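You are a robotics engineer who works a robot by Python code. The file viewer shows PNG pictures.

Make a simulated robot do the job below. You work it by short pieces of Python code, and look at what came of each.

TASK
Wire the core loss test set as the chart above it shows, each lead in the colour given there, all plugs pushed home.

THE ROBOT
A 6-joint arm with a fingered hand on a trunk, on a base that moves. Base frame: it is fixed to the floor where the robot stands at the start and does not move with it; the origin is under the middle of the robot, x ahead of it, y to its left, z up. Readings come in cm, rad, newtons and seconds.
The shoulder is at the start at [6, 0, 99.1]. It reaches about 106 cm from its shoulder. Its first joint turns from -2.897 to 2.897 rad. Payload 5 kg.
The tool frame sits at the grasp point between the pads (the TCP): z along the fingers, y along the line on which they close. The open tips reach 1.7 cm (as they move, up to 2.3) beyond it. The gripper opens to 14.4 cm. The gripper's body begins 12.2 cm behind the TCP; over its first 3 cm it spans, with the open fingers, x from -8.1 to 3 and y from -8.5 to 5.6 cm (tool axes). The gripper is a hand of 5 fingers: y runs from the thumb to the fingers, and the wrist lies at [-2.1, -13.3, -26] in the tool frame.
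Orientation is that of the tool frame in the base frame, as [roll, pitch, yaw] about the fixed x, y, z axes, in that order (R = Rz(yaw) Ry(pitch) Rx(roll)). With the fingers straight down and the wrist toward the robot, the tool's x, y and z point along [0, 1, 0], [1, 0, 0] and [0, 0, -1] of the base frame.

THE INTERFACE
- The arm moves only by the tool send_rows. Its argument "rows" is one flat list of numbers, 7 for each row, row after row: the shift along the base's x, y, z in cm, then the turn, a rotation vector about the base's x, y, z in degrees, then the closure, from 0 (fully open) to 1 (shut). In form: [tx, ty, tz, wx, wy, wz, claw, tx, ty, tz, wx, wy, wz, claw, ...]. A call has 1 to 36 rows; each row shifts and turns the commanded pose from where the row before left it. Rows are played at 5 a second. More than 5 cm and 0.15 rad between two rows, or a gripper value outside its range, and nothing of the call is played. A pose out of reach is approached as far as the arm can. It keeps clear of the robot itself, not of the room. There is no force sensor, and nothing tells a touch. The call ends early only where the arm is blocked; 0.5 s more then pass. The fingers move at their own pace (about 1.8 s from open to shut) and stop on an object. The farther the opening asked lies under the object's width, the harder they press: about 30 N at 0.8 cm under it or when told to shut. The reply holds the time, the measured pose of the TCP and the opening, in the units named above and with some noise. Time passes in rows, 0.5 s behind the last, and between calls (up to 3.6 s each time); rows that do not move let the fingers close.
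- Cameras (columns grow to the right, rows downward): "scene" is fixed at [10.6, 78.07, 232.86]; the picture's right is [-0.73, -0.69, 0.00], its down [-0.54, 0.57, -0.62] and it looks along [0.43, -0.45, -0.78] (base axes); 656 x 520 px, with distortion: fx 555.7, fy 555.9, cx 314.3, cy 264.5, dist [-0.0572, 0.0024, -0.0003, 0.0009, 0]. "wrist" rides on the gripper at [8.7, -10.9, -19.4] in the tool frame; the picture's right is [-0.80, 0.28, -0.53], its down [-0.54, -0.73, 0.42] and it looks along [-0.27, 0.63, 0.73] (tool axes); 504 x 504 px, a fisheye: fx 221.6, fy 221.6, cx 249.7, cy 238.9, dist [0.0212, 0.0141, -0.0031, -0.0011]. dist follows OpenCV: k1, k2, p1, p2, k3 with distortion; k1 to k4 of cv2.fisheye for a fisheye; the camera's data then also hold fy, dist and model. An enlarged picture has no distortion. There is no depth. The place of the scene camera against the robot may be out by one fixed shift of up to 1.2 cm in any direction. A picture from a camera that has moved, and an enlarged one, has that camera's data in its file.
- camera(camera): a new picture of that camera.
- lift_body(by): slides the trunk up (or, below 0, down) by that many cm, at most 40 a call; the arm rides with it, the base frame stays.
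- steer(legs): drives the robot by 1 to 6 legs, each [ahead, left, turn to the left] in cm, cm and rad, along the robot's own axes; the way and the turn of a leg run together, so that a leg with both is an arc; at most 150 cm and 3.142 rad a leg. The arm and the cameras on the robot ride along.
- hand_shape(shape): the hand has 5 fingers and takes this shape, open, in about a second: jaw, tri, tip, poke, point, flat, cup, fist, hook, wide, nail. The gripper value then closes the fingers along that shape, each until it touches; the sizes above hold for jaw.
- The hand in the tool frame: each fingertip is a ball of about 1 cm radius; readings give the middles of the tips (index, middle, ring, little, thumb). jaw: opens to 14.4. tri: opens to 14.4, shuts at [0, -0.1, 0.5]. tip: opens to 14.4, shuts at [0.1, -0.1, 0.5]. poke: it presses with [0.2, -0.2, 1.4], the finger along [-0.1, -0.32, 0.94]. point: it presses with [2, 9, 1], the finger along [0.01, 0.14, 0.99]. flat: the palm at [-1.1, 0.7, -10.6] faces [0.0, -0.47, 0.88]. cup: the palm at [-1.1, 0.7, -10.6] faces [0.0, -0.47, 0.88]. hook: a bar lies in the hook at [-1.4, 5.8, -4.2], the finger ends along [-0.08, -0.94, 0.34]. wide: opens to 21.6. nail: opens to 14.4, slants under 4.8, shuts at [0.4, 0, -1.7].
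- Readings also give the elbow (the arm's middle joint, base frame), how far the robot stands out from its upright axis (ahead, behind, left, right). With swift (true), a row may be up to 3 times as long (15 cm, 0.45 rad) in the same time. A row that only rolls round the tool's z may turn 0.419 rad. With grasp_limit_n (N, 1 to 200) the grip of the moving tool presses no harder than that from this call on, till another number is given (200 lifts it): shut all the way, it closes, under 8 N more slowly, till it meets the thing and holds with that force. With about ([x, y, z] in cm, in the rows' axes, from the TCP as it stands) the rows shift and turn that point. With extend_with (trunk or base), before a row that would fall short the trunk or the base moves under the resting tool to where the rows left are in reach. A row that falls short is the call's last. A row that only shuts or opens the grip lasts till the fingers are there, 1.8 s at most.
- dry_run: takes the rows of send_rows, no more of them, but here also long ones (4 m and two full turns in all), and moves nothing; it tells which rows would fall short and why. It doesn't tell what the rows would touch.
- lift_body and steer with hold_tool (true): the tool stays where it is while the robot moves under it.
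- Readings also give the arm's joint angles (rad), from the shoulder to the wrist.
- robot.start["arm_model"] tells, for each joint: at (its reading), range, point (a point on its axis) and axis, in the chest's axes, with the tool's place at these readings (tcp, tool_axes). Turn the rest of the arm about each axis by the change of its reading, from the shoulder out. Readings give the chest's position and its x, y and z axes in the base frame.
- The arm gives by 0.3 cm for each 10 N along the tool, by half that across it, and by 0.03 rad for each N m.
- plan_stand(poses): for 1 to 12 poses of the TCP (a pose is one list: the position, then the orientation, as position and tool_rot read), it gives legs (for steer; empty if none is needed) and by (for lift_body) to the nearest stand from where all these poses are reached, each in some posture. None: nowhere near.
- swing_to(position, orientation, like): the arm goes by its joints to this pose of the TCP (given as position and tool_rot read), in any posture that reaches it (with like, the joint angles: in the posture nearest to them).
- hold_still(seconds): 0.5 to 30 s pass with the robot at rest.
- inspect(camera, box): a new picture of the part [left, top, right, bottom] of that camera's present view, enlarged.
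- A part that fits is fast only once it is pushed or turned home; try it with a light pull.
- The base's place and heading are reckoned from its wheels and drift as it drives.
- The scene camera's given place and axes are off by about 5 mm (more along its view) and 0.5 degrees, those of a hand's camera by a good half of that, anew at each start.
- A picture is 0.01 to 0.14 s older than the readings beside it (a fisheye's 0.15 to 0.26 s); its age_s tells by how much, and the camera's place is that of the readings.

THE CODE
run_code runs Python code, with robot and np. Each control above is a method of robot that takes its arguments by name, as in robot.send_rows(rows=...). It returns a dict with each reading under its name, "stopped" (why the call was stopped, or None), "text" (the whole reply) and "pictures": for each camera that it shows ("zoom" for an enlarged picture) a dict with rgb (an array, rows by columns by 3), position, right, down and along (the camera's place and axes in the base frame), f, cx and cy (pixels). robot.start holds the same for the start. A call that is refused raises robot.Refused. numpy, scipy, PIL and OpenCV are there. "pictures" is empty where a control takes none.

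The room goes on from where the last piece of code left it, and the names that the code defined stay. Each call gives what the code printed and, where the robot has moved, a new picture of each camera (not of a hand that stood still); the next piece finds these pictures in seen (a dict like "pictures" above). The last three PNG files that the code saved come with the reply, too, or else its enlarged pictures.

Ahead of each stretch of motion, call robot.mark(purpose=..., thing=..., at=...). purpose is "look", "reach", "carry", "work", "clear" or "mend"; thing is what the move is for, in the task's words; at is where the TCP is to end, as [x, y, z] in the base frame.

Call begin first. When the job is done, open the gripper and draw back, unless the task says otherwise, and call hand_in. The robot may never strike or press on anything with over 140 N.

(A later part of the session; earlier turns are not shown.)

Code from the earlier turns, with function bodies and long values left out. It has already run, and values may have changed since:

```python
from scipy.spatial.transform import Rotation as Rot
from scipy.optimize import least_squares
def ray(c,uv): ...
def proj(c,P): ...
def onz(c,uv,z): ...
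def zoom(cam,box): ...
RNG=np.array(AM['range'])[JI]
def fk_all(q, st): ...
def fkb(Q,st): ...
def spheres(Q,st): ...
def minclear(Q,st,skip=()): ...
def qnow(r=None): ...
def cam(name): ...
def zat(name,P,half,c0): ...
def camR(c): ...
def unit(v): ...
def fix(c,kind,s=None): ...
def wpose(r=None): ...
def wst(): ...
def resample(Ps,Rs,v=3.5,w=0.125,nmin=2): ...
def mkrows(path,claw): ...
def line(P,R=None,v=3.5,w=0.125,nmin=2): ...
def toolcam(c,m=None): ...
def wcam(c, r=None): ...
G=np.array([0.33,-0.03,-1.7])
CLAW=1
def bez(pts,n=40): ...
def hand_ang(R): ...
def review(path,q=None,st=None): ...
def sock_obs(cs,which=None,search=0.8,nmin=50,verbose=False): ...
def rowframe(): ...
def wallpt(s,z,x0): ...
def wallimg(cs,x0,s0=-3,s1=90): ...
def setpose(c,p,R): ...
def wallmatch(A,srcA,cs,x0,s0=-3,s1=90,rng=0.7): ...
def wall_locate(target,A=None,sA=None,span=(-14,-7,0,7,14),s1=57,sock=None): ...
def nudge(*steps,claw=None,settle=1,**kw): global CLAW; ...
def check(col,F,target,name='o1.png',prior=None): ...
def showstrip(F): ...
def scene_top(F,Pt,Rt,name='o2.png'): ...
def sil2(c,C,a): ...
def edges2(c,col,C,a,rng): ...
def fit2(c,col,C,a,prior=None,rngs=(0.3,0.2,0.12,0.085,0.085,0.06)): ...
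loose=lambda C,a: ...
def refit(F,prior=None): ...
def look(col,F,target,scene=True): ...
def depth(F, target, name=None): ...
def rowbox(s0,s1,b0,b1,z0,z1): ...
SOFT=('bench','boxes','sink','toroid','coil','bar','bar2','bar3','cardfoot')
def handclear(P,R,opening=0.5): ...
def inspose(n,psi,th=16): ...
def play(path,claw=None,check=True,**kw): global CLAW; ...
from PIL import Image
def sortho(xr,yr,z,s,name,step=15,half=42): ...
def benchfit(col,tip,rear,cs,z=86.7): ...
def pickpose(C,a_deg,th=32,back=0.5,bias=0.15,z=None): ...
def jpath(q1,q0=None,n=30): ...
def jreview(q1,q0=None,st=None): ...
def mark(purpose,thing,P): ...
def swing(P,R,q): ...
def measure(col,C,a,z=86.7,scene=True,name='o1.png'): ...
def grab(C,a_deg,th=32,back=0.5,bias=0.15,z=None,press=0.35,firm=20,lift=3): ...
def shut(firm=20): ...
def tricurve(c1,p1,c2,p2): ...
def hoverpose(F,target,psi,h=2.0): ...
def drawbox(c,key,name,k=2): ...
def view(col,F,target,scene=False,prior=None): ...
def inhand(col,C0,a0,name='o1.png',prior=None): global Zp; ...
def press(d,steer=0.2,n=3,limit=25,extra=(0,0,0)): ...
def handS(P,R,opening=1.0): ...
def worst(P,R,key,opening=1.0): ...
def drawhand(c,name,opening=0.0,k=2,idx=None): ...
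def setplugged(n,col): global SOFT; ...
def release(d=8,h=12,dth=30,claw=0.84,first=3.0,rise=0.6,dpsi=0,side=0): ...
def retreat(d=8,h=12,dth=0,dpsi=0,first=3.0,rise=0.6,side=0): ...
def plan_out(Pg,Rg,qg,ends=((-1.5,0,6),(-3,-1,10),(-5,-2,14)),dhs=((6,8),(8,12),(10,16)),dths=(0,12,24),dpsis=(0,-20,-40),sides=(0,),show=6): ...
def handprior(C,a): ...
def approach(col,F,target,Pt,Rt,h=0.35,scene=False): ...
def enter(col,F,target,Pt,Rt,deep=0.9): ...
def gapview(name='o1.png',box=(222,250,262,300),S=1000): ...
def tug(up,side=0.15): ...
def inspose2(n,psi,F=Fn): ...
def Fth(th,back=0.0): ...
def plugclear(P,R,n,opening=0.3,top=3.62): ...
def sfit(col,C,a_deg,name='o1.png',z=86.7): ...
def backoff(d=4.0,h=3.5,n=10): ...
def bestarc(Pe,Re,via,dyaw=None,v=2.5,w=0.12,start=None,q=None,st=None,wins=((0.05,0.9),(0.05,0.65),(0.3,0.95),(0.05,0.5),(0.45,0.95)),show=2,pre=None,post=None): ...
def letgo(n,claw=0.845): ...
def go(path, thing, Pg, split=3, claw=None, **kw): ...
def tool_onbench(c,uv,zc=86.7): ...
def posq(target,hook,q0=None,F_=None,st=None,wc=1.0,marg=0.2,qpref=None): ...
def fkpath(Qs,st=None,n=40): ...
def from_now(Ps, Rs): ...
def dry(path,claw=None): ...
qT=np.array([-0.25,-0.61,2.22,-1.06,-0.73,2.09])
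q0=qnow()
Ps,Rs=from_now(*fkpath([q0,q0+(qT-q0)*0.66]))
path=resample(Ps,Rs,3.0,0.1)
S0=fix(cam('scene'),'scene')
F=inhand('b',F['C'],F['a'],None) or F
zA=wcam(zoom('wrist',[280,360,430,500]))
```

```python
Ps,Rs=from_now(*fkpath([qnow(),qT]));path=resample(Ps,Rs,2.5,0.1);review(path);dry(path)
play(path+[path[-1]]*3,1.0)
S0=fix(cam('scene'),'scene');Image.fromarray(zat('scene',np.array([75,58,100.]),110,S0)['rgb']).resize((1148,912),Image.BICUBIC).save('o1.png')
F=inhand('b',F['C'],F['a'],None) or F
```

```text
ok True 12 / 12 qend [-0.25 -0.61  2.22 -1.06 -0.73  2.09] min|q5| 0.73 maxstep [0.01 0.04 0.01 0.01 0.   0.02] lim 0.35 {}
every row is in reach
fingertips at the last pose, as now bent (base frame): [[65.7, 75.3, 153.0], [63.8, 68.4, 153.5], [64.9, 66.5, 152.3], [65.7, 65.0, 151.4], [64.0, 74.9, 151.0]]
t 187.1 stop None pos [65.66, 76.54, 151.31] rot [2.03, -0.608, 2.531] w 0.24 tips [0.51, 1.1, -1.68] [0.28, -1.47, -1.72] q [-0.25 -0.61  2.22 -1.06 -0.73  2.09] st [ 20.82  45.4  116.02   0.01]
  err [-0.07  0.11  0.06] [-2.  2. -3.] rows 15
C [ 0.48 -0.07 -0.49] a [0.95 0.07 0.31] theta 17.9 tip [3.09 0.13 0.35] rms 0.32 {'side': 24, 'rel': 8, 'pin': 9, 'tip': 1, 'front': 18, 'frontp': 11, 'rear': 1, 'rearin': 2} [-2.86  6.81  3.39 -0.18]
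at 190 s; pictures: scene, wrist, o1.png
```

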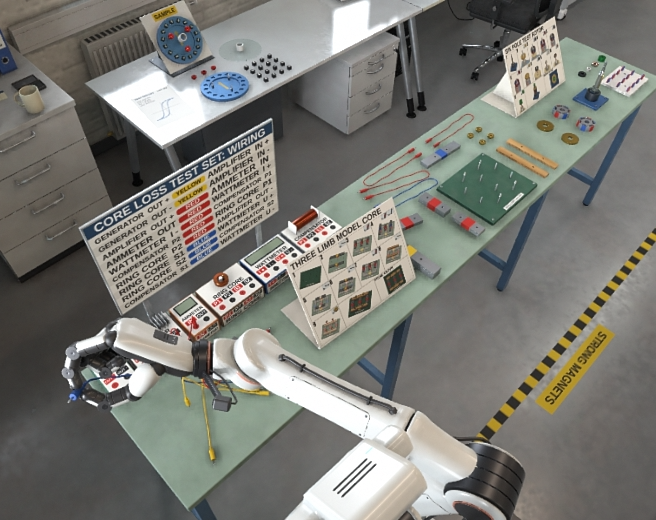

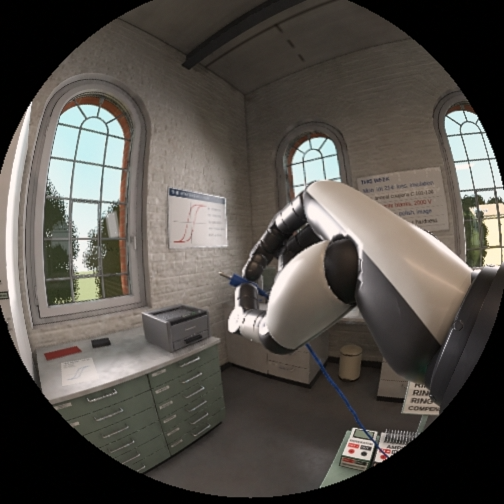

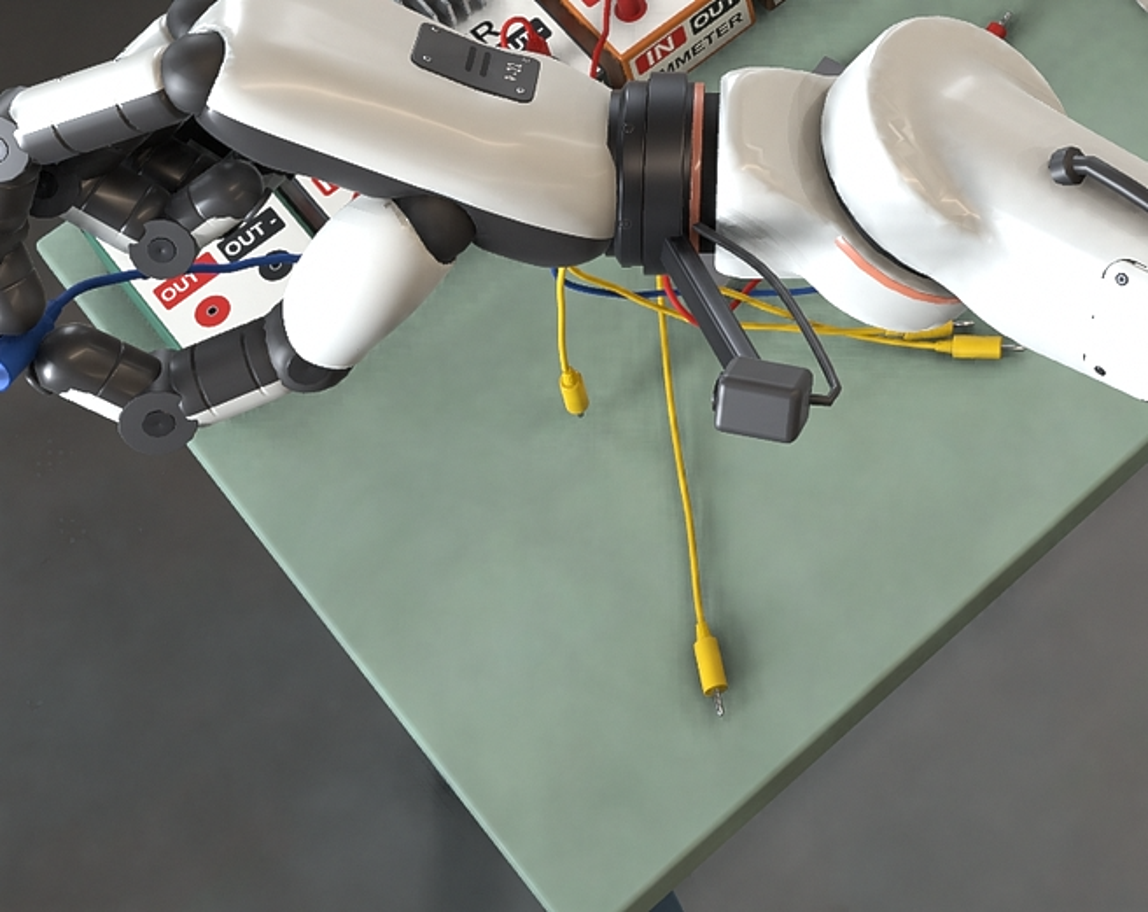

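```python
zA=wcam(zoom('wrist',[330,405,420,495]));Image.fromarray(zA['rgb']).resize((1000,1000),Image.BICUBIC).save('o1.png')
zB=fix(zoom('scene',[150,300,260,410]),'scene');Image.fromarray(zB['rgb']).resize((1148,912),Image.BICUBIC).save('o2.png')
```

```text
at 190 s; pictures: o1.png, o2.png
```

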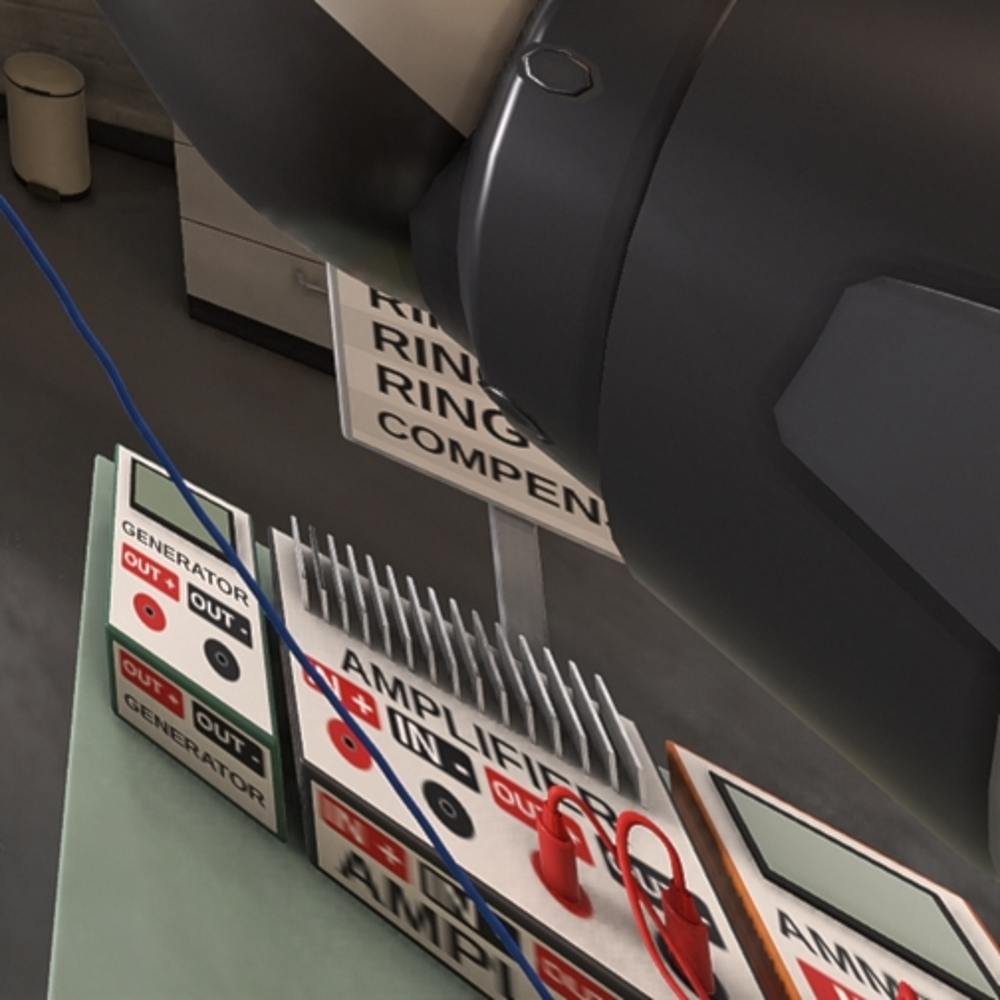

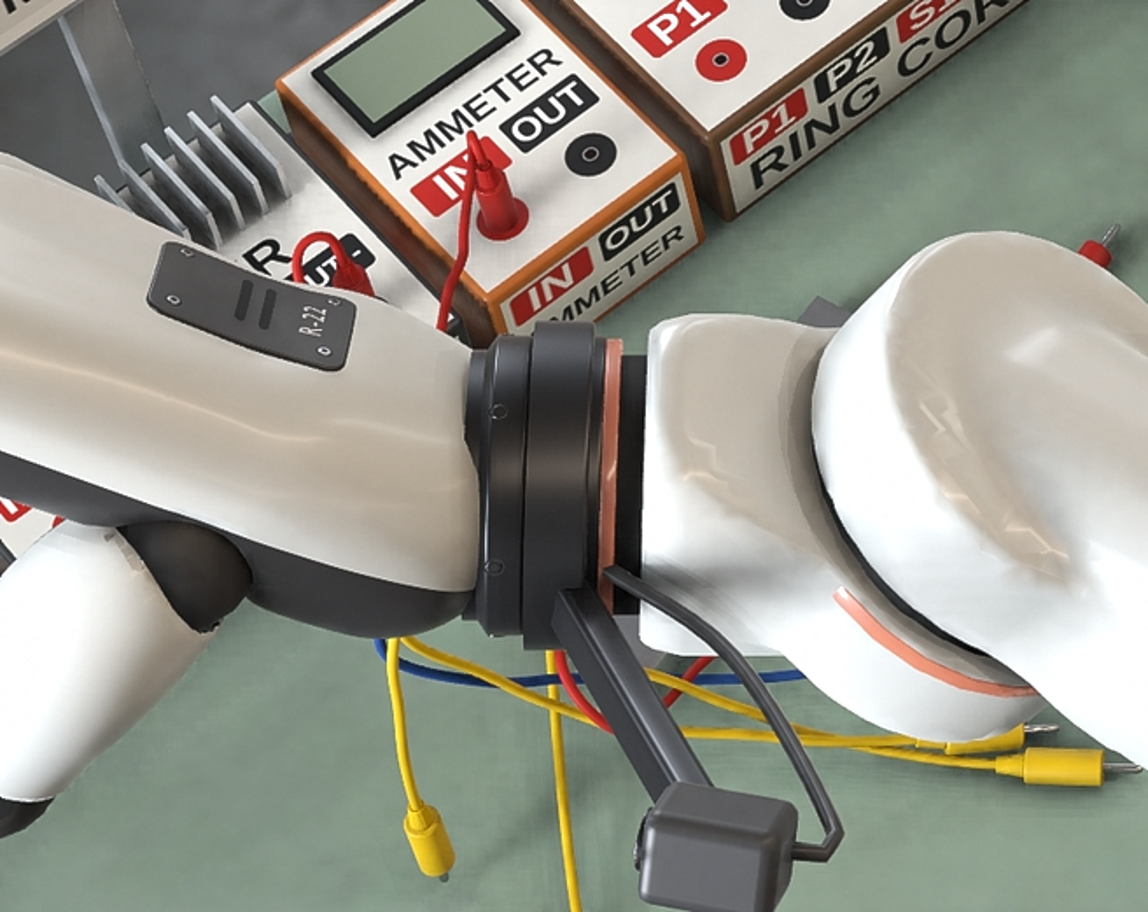

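```python
for i,b in enumerate(([350,425,430,504],[320,400,470,504])):
    try:
        zA=wcam(zoom('wrist',b));Image.fromarray(zA['rgb']).resize((1000,1000),Image.BICUBIC).save('o%d.png'%(i+1))
    except Exception as e: print(e)
```

```text
at 190 s; pictures: o1.png, o2.png
```

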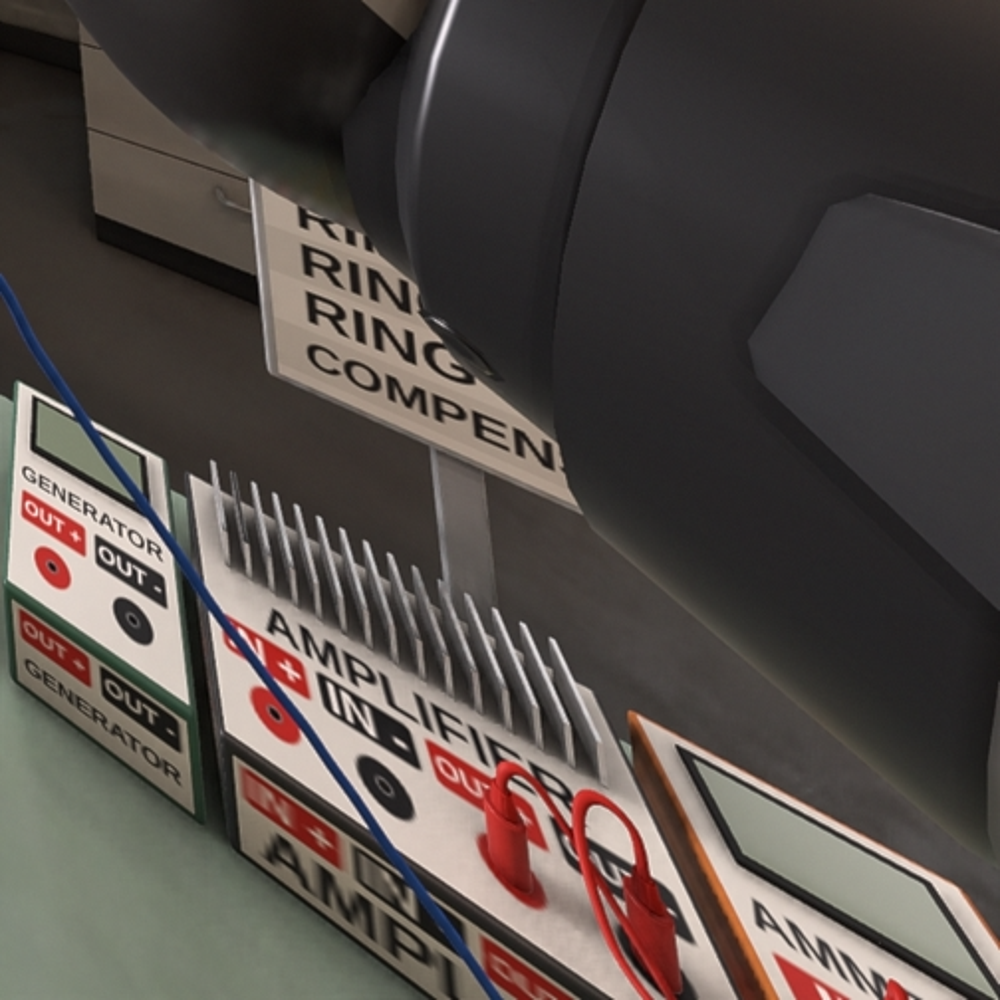

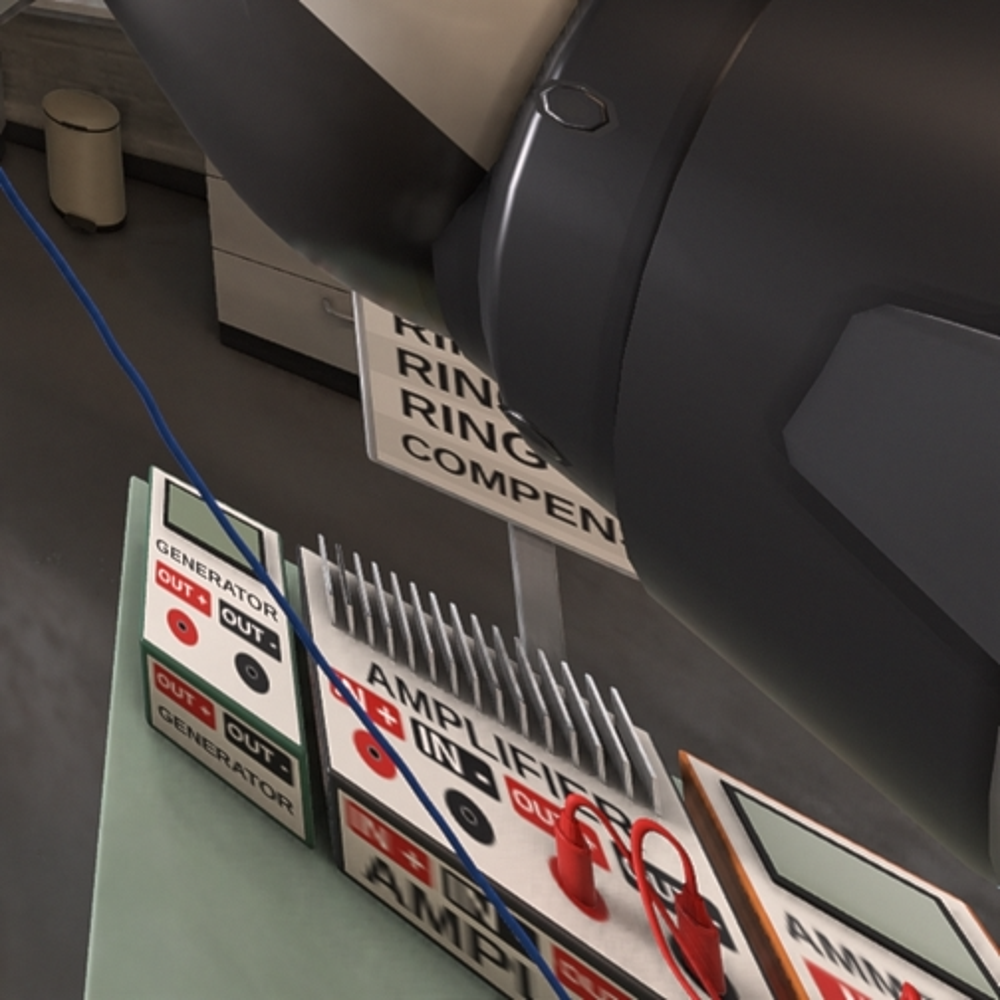

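```python
zB=fix(zoom('scene',[55,345,165,432]),'scene');Image.fromarray(zB['rgb']).resize((1312,1040),Image.BICUBIC).save('o1.png')
cw=wcam(cam('wrist'));P,R=wpose();print(P+R@(F['C']-2.3*F['a']))
k=1000/504
o,d1=ray(zA,np.array([0,170])/k);o,d2=ray(zA,np.array([565,995])/k);print(o,d1,d2)
for L in (30,40,50,55,60,65): print(L,o+L*d2)
```

```text
[ 66.28  74.67 150.6 ]
[ 47.03  63.   155.4 ] [ 0.82  0.22 -0.52] [ 0.59 -0.16 -0.79]
30 [ 64.75  58.22 131.66]
40 [ 70.65  56.62 123.75]
50 [ 76.55  55.03 115.84]
55 [ 79.51  54.23 111.88]
60 [ 82.46  53.44 107.92]
65 [ 85.41  52.64 103.97]
at 190 s; pictures: o1.png
```

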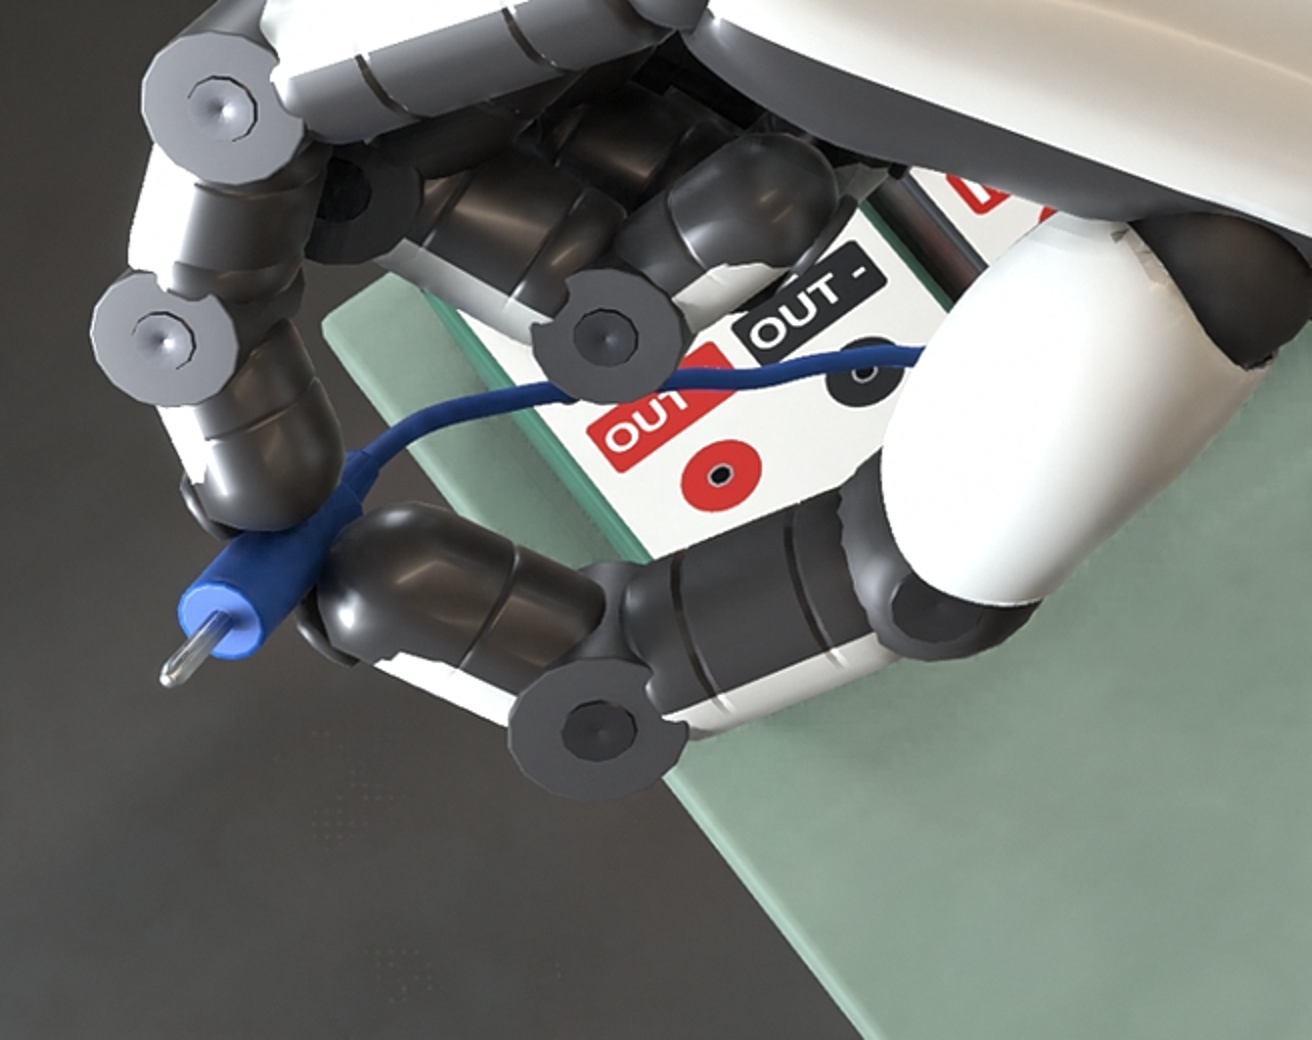

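```python
def planeof(c,u1,u2):
    o,d1=ray(c,u1);_,d2=ray(c,u2);return o,unit(np.cross(d1,d2))
o1_,n1=planeof(zB,np.array([470,408])/2,np.array([920,355])/2);o2_,n2=planeof(zA,np.array([0,170])/k,np.array([565,995])/k)
u=unit(np.cross(n1,n2));u*=-np.sign(u[2]);print('dir',u,'angle between planes',np.degrees(np.arccos(abs(n1@n2))))
g=P+R@(F['C']-2.3*F['a'])
for L in (40,45,50,55,60): print(L,g+L*u,proj(S0,g+L*u))
print('dist of planes from rear',(g-o1_)@n1,(g-o2_)@n2)
for i,b in enumerate(([110,360,170,410],)):
    Image.fromarray(zoom('scene',b)['rgb']).resize((984,780),Image.BICUBIC).save('o2.png')
```

```text
dir [ 0.25 -0.46 -0.85] angle between planes 12.699621325510824
40 [ 76.13  56.08 116.58] [177.34 373.93]
45 [ 77.36  53.76 112.32] [185.28 372.89]
50 [ 78.59  51.43 108.07] [192.66 371.92]
55 [ 79.82  49.11 103.82] [199.55 371.02]
60 [81.05 46.78 99.57] [205.99 370.17]
dist of planes from rear 0.9375722831623203 0.5475465387982009
at 190 s; pictures: o2.png
```

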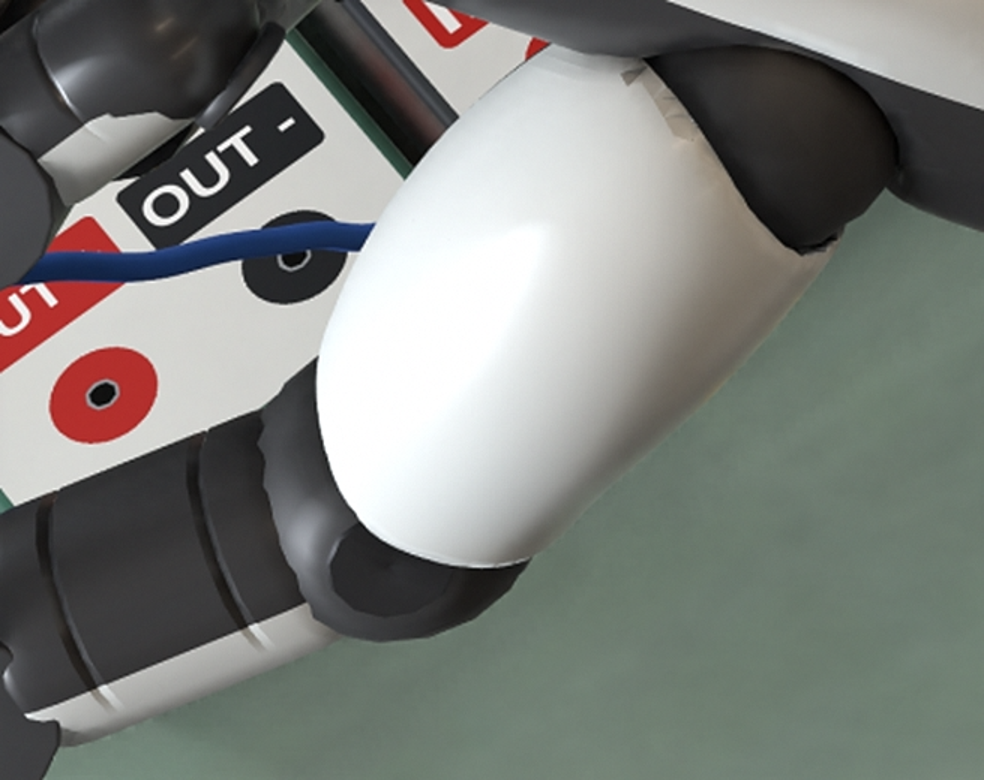

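```python
H_=np.array([82,52,103.]);P,R=wpose();g=P+R@G
for ang in (15,22):
    d=unit(H_-cw['position']);ax=unit(np.cross(cw['along'],d));Re=Rot.from_rotvec(ax*np.radians(ang)).as_matrix()@R;Pe=g+3*unit(g-H_)-Re@G
    path=line(Pe,Re,v=1.5,w=0.07);review(path);t=toolcam(cw);c2=setpose(cw,Pe+Re@t['position'],Re@camR(t));print(hand_ang(Re),proj(c2,H_),proj(c2,np.array([80,50,87.])))
dry(path)
play(path+[path[-1]]*2,1.0)
cw=wcam(cam('wrist'));zA=wcam(zat('wrist',H_,55,cw));Image.fromarray(zA['rgb']).resize((1000,1000),Image.BICUBIC).save('o1.png')
```

```text
ok False 4 / 6 qend [-0.4  -0.63  2.07 -1.88 -0.44  2.78] min|q5| 0.44 maxstep [0.05 0.01 0.05 0.31 0.1  0.29] lim 0.22 {}
(np.float64(94.23241350712767), np.float64(55.04700742174023)) [374.61 442.62] [364.56 472.23]
ok False 4 / 8 qend [-0.39 -0.64  2.08 -1.83 -0.45  2.74] min|q5| 0.45 maxstep [0.05 0.01 0.05 0.32 0.09 0.29] lim 0.26 {}
(np.float64(92.87175452312495), np.float64(49.874921353145076)) [362.21 422.38] [352.74 449.74]
would fall short: row 6 (row 6: joint 6 at its end (1 is at the shoulder); short by 0.5 cm and 0.07 rad; another posture of the arm reaches the last pose; with extend_with the robot looks for a place from which the rows are in reach)
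fingertips at the last pose, as now bent (base frame): [[65.1, 76.5, 155.3], [62.4, 70.3, 157.6], [62.7, 68.1, 156.6], [63.0, 66.3, 155.9], [62.9, 76.2, 153.9]]
Traceback (most recent call last):
  File "code145", line 6, in <module>
    play(path+[path[-1]]*2,1.0)
    ~~~~^^^^^^^^^^^^^^^^^^^^^^^
  File "code79", line 6, in play
    Q,ok=track(path);assert ok,'my IK fails at row %d'%len(Q)
                            ^^
AssertionError: my IK fails at row 4
at 190 s; pictures: scene, wrist
```

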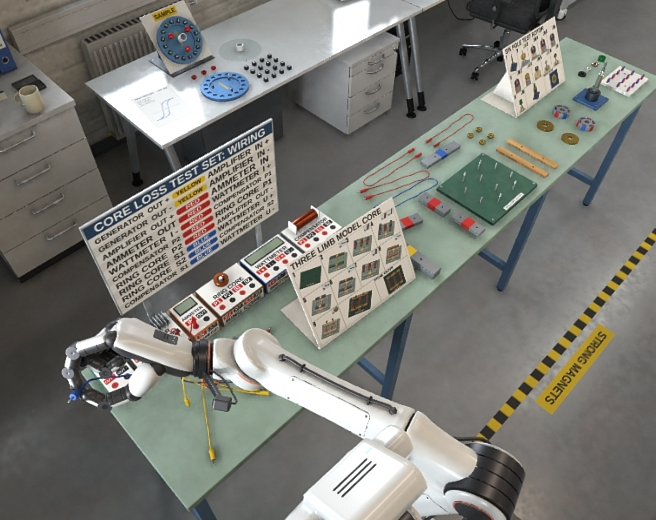

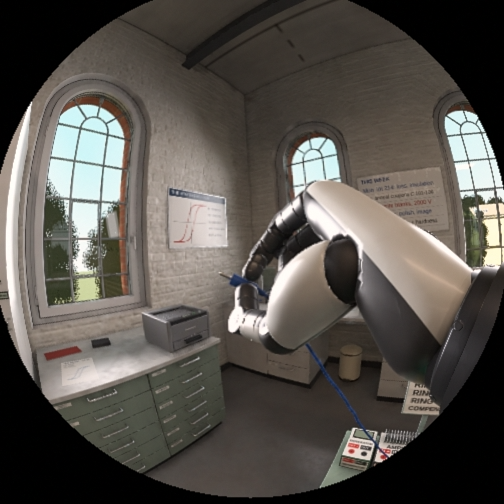

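```python
def posq2(target,look_at,q0=None,wl=1.0,marg=0.2,qpref=None):
    st=wst();q0=qnow() if q0 is None else q0;sg=np.sign(q0[4]);qp=q0 if qpref is None else qpref;t=toolcam({})
    def res(q):
        p,r,*_=fk_all(q,st);g=p+r@G;d=camR(t).T@(r.T@(np.array(look_at)-p)-t['position']);an=np.arccos(unit(d)[2])
        return np.r_[(g-target)/1.0,wl*8*max(0,an-0.85),(q-qp)*[.5,.3,.3,.6,.6,.6],10*max(0,0.6-sg*q[4])]
    f=least_squares(res,np.clip(q0,RNG[:,0]+marg+.01,RNG[:,1]-marg-.01),bounds=(RNG[:,0]+marg,RNG[:,1]-marg));p,r,*_=fk_all(f.x,st);u=r.T@unit(np.array(look_at)-p-r@G)
    c2=setpose(cw,p+r@t['position'],r@camR(t));S,rad=spheres(f.x[None],st);S=S[0];v=unit(S0['position']-look_at);dd=S-look_at;occ=(np.linalg.norm(dd-np.outer(dd@v,v),axis=1)-rad).min()
    print(target,'q',f.x,'g',p+r@G,'u',u,'ang',np.round(hand_ang(r)),'px',proj(c2,np.array(look_at)),'scene clear %.1f'%occ);return f.x
for t_ in ([62,42,157],[64,35,158],[60,45,158],[70,40,162]):
    for wl in (0,1): posq2(np.array(t_,float),np.array([83,46,104.]),wl=wl)
```

```text
[ 62.  42. 157.] q [ 0.6  -1.06  2.37 -1.23 -0.6   2.03] g [ 62.01  42.01 157.  ] u [-0.24 -0.74  0.63] ang [49. 68.] px [159.66 497.95] scene clear 13.4
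[ 62.  42. 157.] q [ 0.69 -0.73  1.79 -1.81 -1.34  2.19] g [ 62.    42.01 156.99] u [ 0.39 -0.2   0.9 ] ang [128. -38.] px [ 73.72 320.91] scene clear 14.5
[ 64.  35. 158.] q [ 0.72 -0.93  2.35 -0.99 -0.6   2.08] g [ 64.01  35.   158.  ] u [-0.39 -0.76  0.51] ang [24. 79.] px [202.15 522.3 ] scene clear 15.1
[ 64.  35. 158.] q [ 0.72 -0.93  2.36 -1.14 -0.6   2.8 ] g [ 64.06  35.11 157.8 ] u [-0.84 -0.41  0.35] ang [22. 91.] px [335.11 463.58] scene clear 18.4
[ 60.  45. 158.] q [ 0.55 -1.12  2.37 -1.29 -0.6   2.02] g [ 60.01  45.01 158.01] u [-0.22 -0.74  0.63] ang [59. 66.] px [152.95 498.46] scene clear 11.2
[ 60.  45. 158.] q [ 0.63 -0.78  1.78 -1.83 -1.36  2.2 ] g [ 60.    45.01 157.99] u [ 0.36 -0.21  0.91] ang [132. -41.] px [ 76.1  325.85] scene clear 11.5
[ 70.  40. 162.] q [ 0.52 -0.74  2.16 -1.01 -0.6   2.08] g [ 70.  40. 162.] u [-0.52 -0.74  0.42] ang [36. 78.] px [243.9  532.28] scene clear 12.6
[ 70.  40. 162.] q [ 0.53 -0.3   1.26 -1.87 -1.59  2.18] g [ 69.99  40.   161.98] u [ 0.53 -0.08  0.84] ang [144. -40.] px [ 59.04 281.09] scene clear 19.1
at 190 s; pictures: none, as the robot has not moved
```

```python
def evalq(q,hook):
    p,r,*_=fk_all(q,wst());g=p+r@G;u=r.T@unit(hook-g);S,rad=spheres(np.array(q)[None],wst());S=S[0];v=unit(S0['position']-hook);dd=S-hook
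    print(np.round(q,2),'g',g,'D %.0f'%np.linalg.norm(g-[98.8,43,96]),'u',u,'scene clear %.1f'%(np.linalg.norm(dd-np.outer(dd@v,v),axis=1)-rad).min(),'elbow',fk_all(q,wst())[2][2])
Hk=np.array([85,45,106.])
for q in ([-0.95,-0.75,2.22,-1.06,-0.73,2.09],[-0.95,-0.75,2.22,-1.06,-0.73,2.5],[-0.95,-0.7,2.1,-1.06,-0.73,2.09],[-1.1,-0.6,2.1,-1.06,-0.73,2.3],[-1.1,-0.6,2.1,-0.8,-0.73,2.3]): evalq(np.array(q),Hk)
for t_ in ([64,42,160],[66,38,160]):
    q=posq(np.array(t_,float),Hk,q0=np.array([-0.95,-0.75,2.22,-1.06,-0.73,2.09]),wc=1.5);evalq(q,Hk)
```

```text
[-0.95 -0.75  2.22 -1.06 -0.73  2.09] g [ 33.61  88.06 157.84] D 101 u [-0.75 -0.46 -0.47] scene clear 9.4 elbow [ 14.51  28.04 144.59]
[-0.95 -0.75  2.22 -1.06 -0.73  2.5 ] g [ 33.08  87.57 159.61] D 102 u [-0.73 -0.22 -0.64] scene clear 9.4 elbow [ 14.51  28.04 144.59]
[-0.95 -0.7   2.1  -1.06 -0.73  2.09] g [ 33.83  88.37 163.03] D 104 u [-0.72 -0.51 -0.47] scene clear 7.3 elbow [ 15.35  29.23 145.62]
[-1.1  -0.6   2.1  -1.06 -0.73  2.3 ] g [ 29.03  92.69 159.78] D 107 u [-0.68 -0.39 -0.62] scene clear 8.6 elbow [ 19.26  30.43 147.45]
[-1.1  -0.6   2.1  -0.8  -0.73  2.3 ] g [ 30.4   91.62 164.56] D 108 u [-0.61 -0.26 -0.75] scene clear 8.2 elbow [ 19.26  30.43 147.45]
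[ 64.  42. 160.] q [ 0.48 -0.96  2.37 -1.05 -0.5   2.8 ] g [ 64.23  42.08 160.17] u [-0.97 -0.16  0.19] off-axis 29 ang [30. 98.]
[ 0.48 -0.96  2.37 -1.05 -0.5   2.8 ] g [ 64.23  42.08 160.17] D 73 u [-0.97 -0.16  0.19] scene clear 12.0 elbow [  3.08  57.71 139.57]
[ 66.  38. 160.] q [ 0.53 -0.88  2.36 -0.88 -0.5   2.75] g [ 66.02  38.06 159.94] u [-0.98 -0.15  0.12] off-axis 25 ang [ 27. 103.]
[ 0.53 -0.88  2.36 -0.88 -0.5   2.75] g [ 66.02  38.06 159.94] D 72 u [-0.98 -0.15  0.12] scene clear 15.6 elbow [  5.21  57.76 141.52]
at 190 s; pictures: none, as the robot has not moved
```

```python
qU=np.array([0.52,-0.87,2.33,-0.88,-0.55,2.72]);q0=qnow()
Ps,Rs=from_now(*fkpath([q0,qU]));path=resample(Ps,Rs,3.0,0.1);review(path);print([round(float(np.linalg.norm(p+r@G-[98.8,43,96])),0) for p,r in path[::2]]);dry(path)
play(path+[path[-1]]*2,1.0)
S0=fix(cam('scene'),'scene');zB=fix(zat('scene',np.array([82,45,100.]),60,S0),'scene');Image.fromarray(zB['rgb']).resize((1148,912),Image.BICUBIC).save('o1.png')
F=inhand('b',F['C'],F['a'],None) or F
```

```text
ok True 16 / 16 qend [ 0.52 -0.87  2.33 -0.88 -0.55  2.72] min|q5| 0.55 maxstep [0.06 0.02 0.01 0.01 0.02 0.05] lim 0.24 {}
[73.0, 71.0, 70.0, 69.0, 70.0, 70.0, 72.0, 73.0]
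would fall short: row 6, 7, 8, 9, 10, 11, 12, 13, 14, 15, 16 (row 6: the arm would meet the robot's body; short by 2.2 cm and 0.07 rad; the last pose is in reach with the trunk moved by -35.0 cm; with extend_with the robot looks for a place from which the rows are in reach)
fingertips at the last pose, as now bent (base frame): [[66.6, 38.6, 161.9], [60.9, 36.0, 158.5], [60.8, 35.5, 156.1], [60.6, 35.0, 154.2], [65.4, 40.7, 161.0]]
t 191.5 stop None pos [69.79, 64.99, 154.92] rot [1.871, -0.848, 2.391] w 0.2 tips [0.61, 1.09, -1.48] [0.28, -1.47, -1.72] q [ 0.   -0.69  2.25 -0.99 -0.68  2.29] st [ 20.81  45.4  116.02   0.01]
  err [ 2.3  24.52 -6.54] [-576.  -20.  463.] rows 18
C [ 0.57 -0.14 -0.72] a [ 0.98 -0.05  0.21] theta 11.9 tip [ 3.25 -0.29 -0.16] rms 0.53 {'side': 26, 'rel': 7, 'pin': 6, 'tip': 1, 'front': 16, 'frontp': 11, 'rear': 1, 'rearin': 0} [-3.65  5.28  1.77  0.06]
at 193 s; pictures: scene, wrist, o1.png
```

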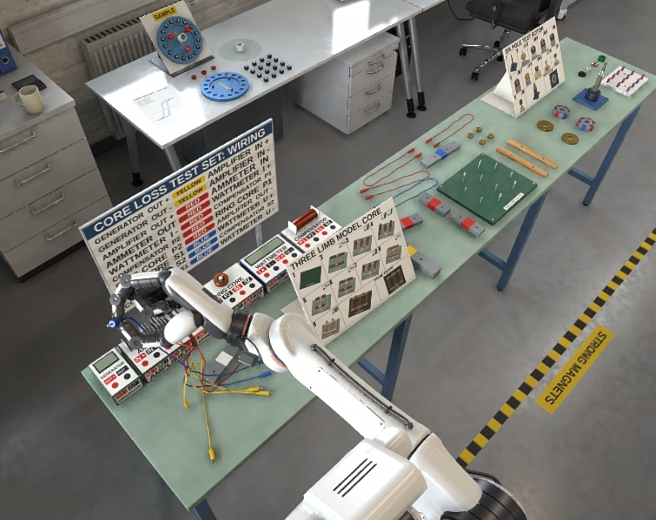

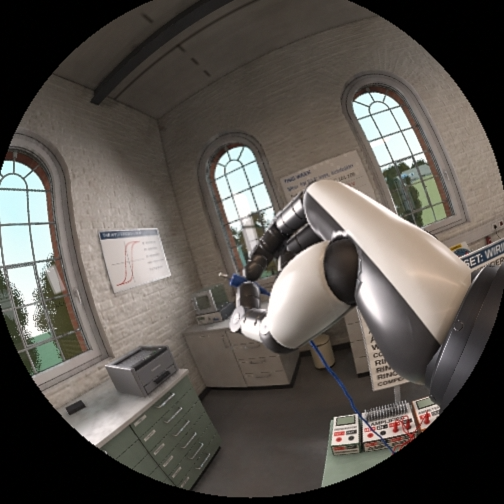

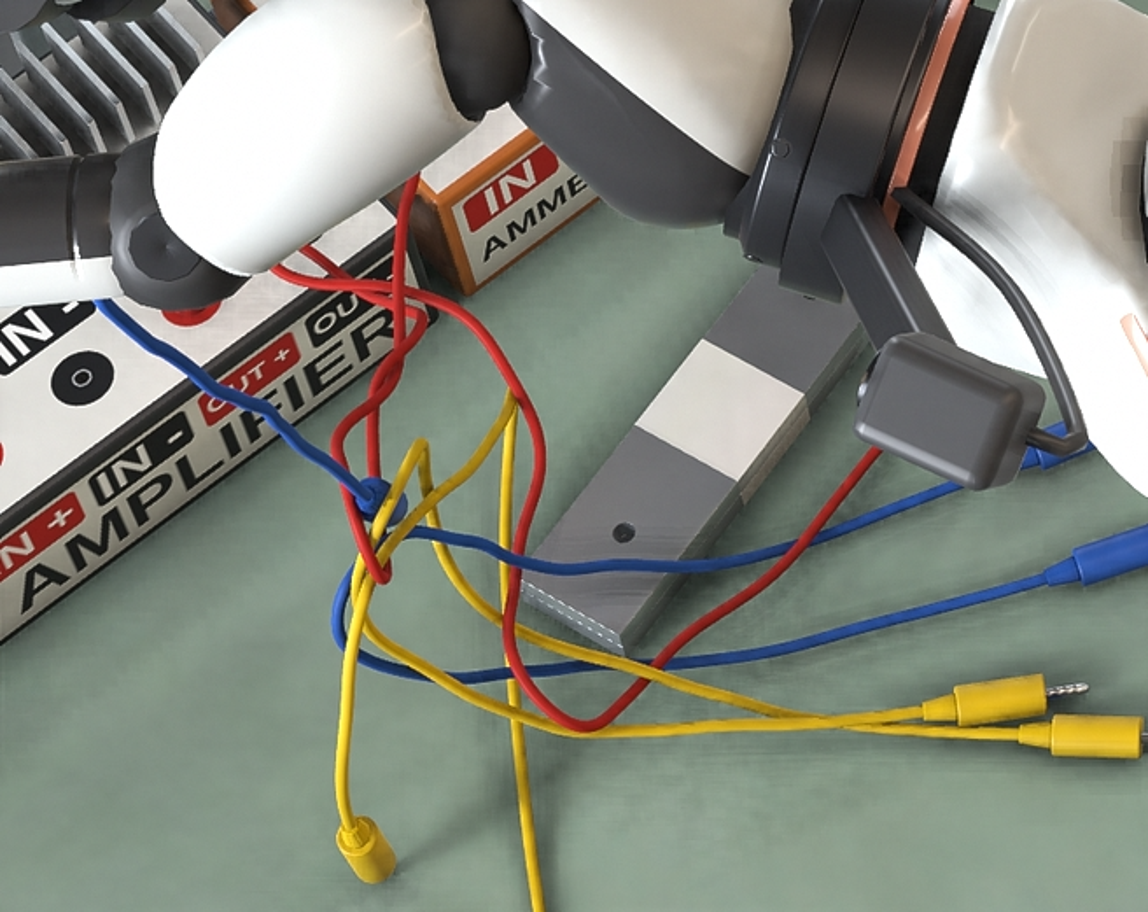

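```python
u_=proj(S0,onz(zB,np.array([380,500])*656/1148,100.));zC=fix(zoom('scene',[u_[0]-20,u_[1]-16,u_[0]+20,u_[1]+16]),'scene');print(zC['f'],u_)
Image.fromarray(zC['rgb'][130:400,200:460]).resize((1040,1080),Image.BICUBIC).save('o1.png')
cw=wcam(cam('wrist'));zA=wcam(zoom('wrist',[350,410,430,490]));Image.fromarray(zA['rgb']).resize((900,900),Image.BICUBIC).save('o2.png')
P,R=wpose();g=P+R@(F['C']-2.3*F['a']);o,d=ray(zB,np.array([375,495])*656/1148)
for z_ in (96,98,100,102,104): X=o+d*(z_-o[2])/d[2];print(X,np.linalg.norm(X-g))
```

```text
8199.0 [188.14 367.95]
[87.25 48.98 96.  ] 62.05170597108811
[86.13 49.4  98.  ] 59.78099976996945
[ 85.01  49.83 100.  ] 57.51496857832275
[ 83.9   50.25 102.  ] 55.25418758001488
[ 82.78  50.67 104.  ] 52.99932864841912
at 193 s; pictures: o1.png, o2.png
```

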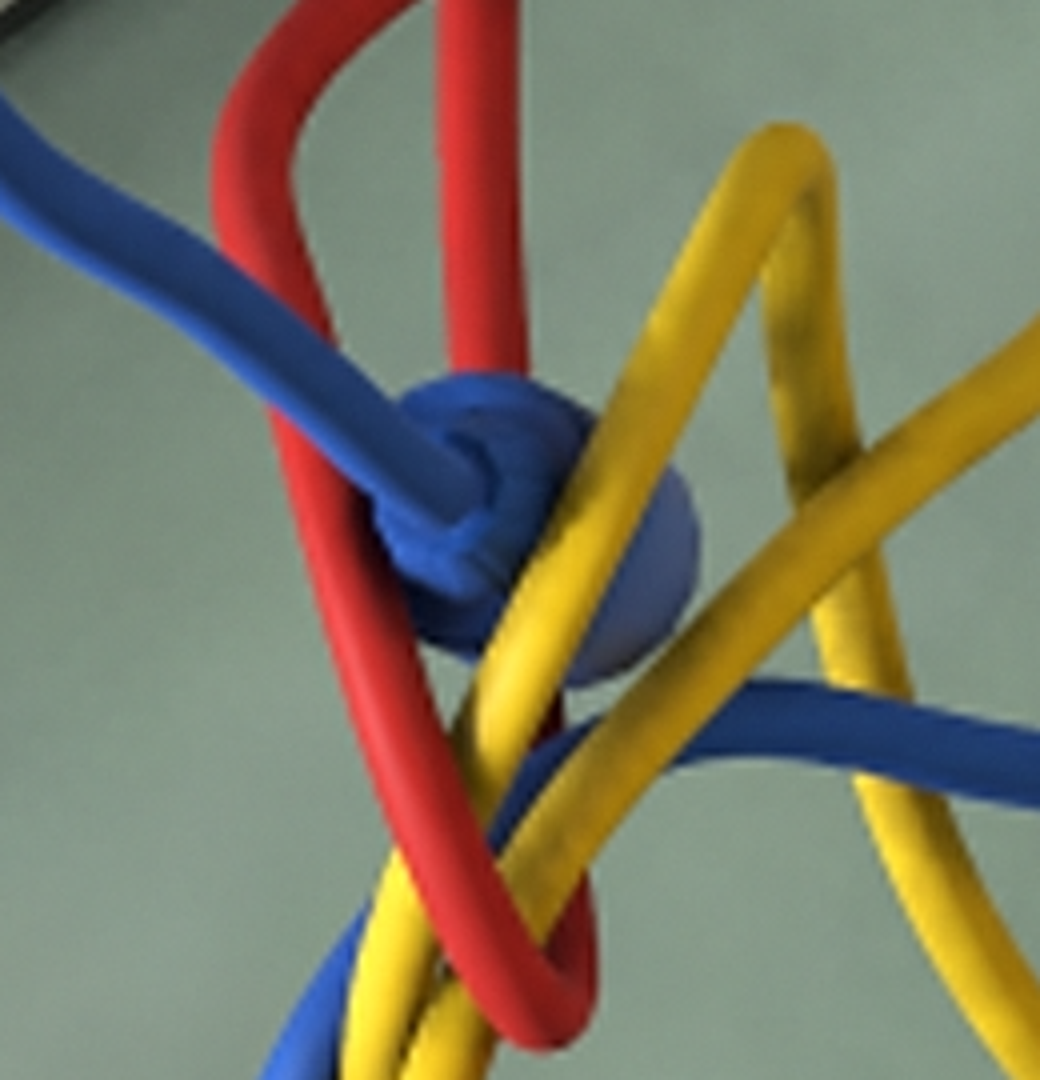

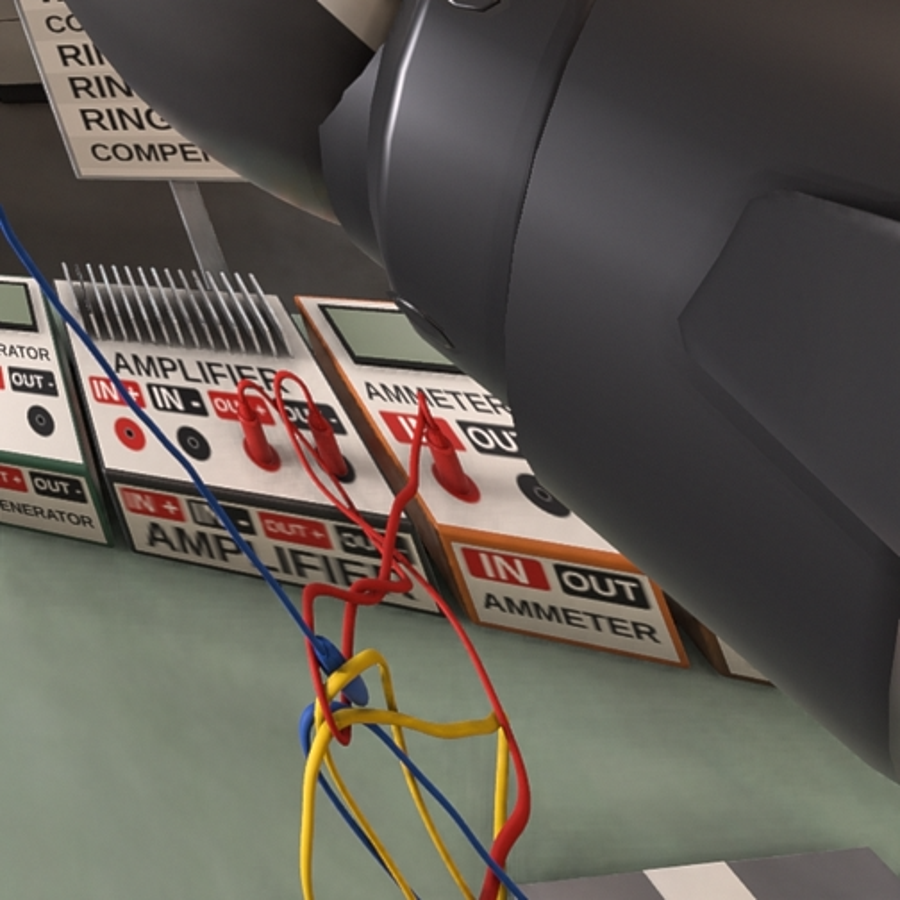

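```python
def posq(target,hook,q0=None,st=None,wc=1.0,marg=0.2,qpref=None,ut=(-0.95,0,-0.35),q2min=-0.62):
    st=st or wst();q0=qnow() if q0 is None else q0;sg=np.sign(q0[4]);qp=q0 if qpref is None else qpref;lo=RNG[:,0]+marg;lo[1]=q2min;hi=RNG[:,1]-marg
    def res(q):
        p,r,*_=fk_all(q,st);g=p+r@G;u=r.T@unit(np.array(hook)-g)
        return np.r_[(g-target)/1,wc*(u-unit(ut))*2,(q-qp)*[.5,.3,.3,.6,.6,.6],10*max(0,0.5-sg*q[4])]
    f=least_squares(res,np.clip(q0,lo+.01,hi-.01),bounds=(lo,hi));p,r,*_=fk_all(f.x,st);u=r.T@unit(np.array(hook)-p-r@G)
    print(target,'q',f.x,'g',p+r@G,'u',u,'ang',np.round(hand_ang(r)),minclear(f.x[None],st,SOFT));return f.x
Hk=np.array([86,49,101.])
for t_ in ([100,52,157],[105,45,155],[100,35,156]):
    for wc in (0.7,2): q=posq(np.array(t_,float),Hk,wc=wc)
```

```text
[100.  52. 157.] q [ 0.07  0.1   1.61 -0.69 -0.5   2.68] g [ 99.99  52.   157.  ] u [-0.9  -0.14 -0.4 ] ang [ 52. 103.] ('chart', 14.5)
[100.  52. 157.] q [ 0.08  0.09  1.6  -0.77 -0.49  2.8 ] g [ 99.96  52.   156.98] u [-0.91 -0.09 -0.42] ang [ 53. 104.] ('chart', 14.5)
[105.  45. 155.] q [ 0.15  0.23  1.49 -0.67 -0.5   2.76] g [104.99  45.   154.99] u [-0.88 -0.18 -0.44] ang [ 48. 106.] ('chart', 9.3)
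[105.  45. 155.] q [ 0.15  0.23  1.49 -0.67 -0.49  2.8 ] g [104.93  45.   154.97] u [-0.88 -0.14 -0.46] ang [ 49. 108.] ('chart', 9.3)
[100.  35. 156.] q [ 0.28  0.1   1.64 -0.57 -0.5   2.79] g [ 99.99  35.   156.  ] u [-0.91 -0.14 -0.38] ang [ 41. 111.] ('chart', 13.6)
[100.  35. 156.] q [ 0.27  0.1   1.65 -0.53 -0.49  2.8 ] g [ 99.96  35.01 155.98] u [-0.9  -0.1  -0.42] ang [ 42. 113.] ('chart', 13.4)
at 193 s; pictures: none, as the robot has not moved
```

```python
def dry(path,claw=None):
    r=robot.dry_run(rows=mkrows(path[:36],CLAW if claw is None else claw));ok=r['text'].startswith('every row')
    if not ok: print(r['text'][:400])
    return ok
def sview(P,half,name='o1.png',size=(984,781)):
    global S0,zB
    S0=fix(cam('scene'),'scene');zB=fix(zat('scene',np.array(P,float),half,S0),'scene');Image.fromarray(zB['rgb']).resize(size,Image.BICUBIC).save(name)
qU=posq(np.array([103,47,158.]),Hk,wc=0.7);q0=qnow()
Ps,Rs=from_now(*fkpath([q0,qU]));path=resample(Ps,Rs,3.5,0.1);review(path);print([round(float(np.linalg.norm(p+r@G-Hk)),0) for p,r in path[::2]])
assert dry(path)
mark('mend','blue lead caught in the heap',path[-1][0])
play(path+[path[-1]]*3,1.0)
sview([86,45,100],60)
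cw=wcam(cam('wrist'));zA=wcam(zat('wrist',Hk,50,cw));Image.fromarray(zA['rgb']).resize((800,800),Image.BICUBIC).save('o2.png')
F=inhand('b',F['C'],F['a'],None) or F
```

```text
[103.  47. 158.] q [ 0.13  0.18  1.5  -0.68 -0.5   2.74] g [102.99  47.   157.99] u [-0.88 -0.17 -0.43] ang [ 49. 107.] ('chart', 12.4)
ok True 14 / 14 qend [ 0.13  0.18  1.5  -0.68 -0.5   2.74] min|q5| 0.50 maxstep [0.01 0.08 0.07 0.03 0.02 0.04] lim 0.26 {}
[59.0, 60.0, 60.0, 60.0, 60.0, 60.0, 60.0]
t 197.7 stop None pos [104.05, 48.38, 158.08] rot [-0.229, -1.276, -2.063] w 0.23 tips [0.48, 0.98, -1.61] [0.3, -1.47, -1.71] q [ 0.13  0.17  1.51 -0.68 -0.5   2.74] st [ 21.05  45.56 116.04   0.01]
  err [-0.09  0.1  -0.08] [-3.  2. -2.] rows 17
C [ 0.57 -0.19 -0.74] a [ 0.96 -0.02  0.27] theta 15.9 tip [ 3.21 -0.26  0.01] rms 0.41 {'side': 11, 'rel': 9, 'pin': 8, 'tip': 1, 'front': 13, 'frontp': 11, 'rear': 1, 'rearin': 1} [  2.37 -11.24   2.77   0.04]
at 202 s; pictures: scene, wrist, o1.png, o2.png
```

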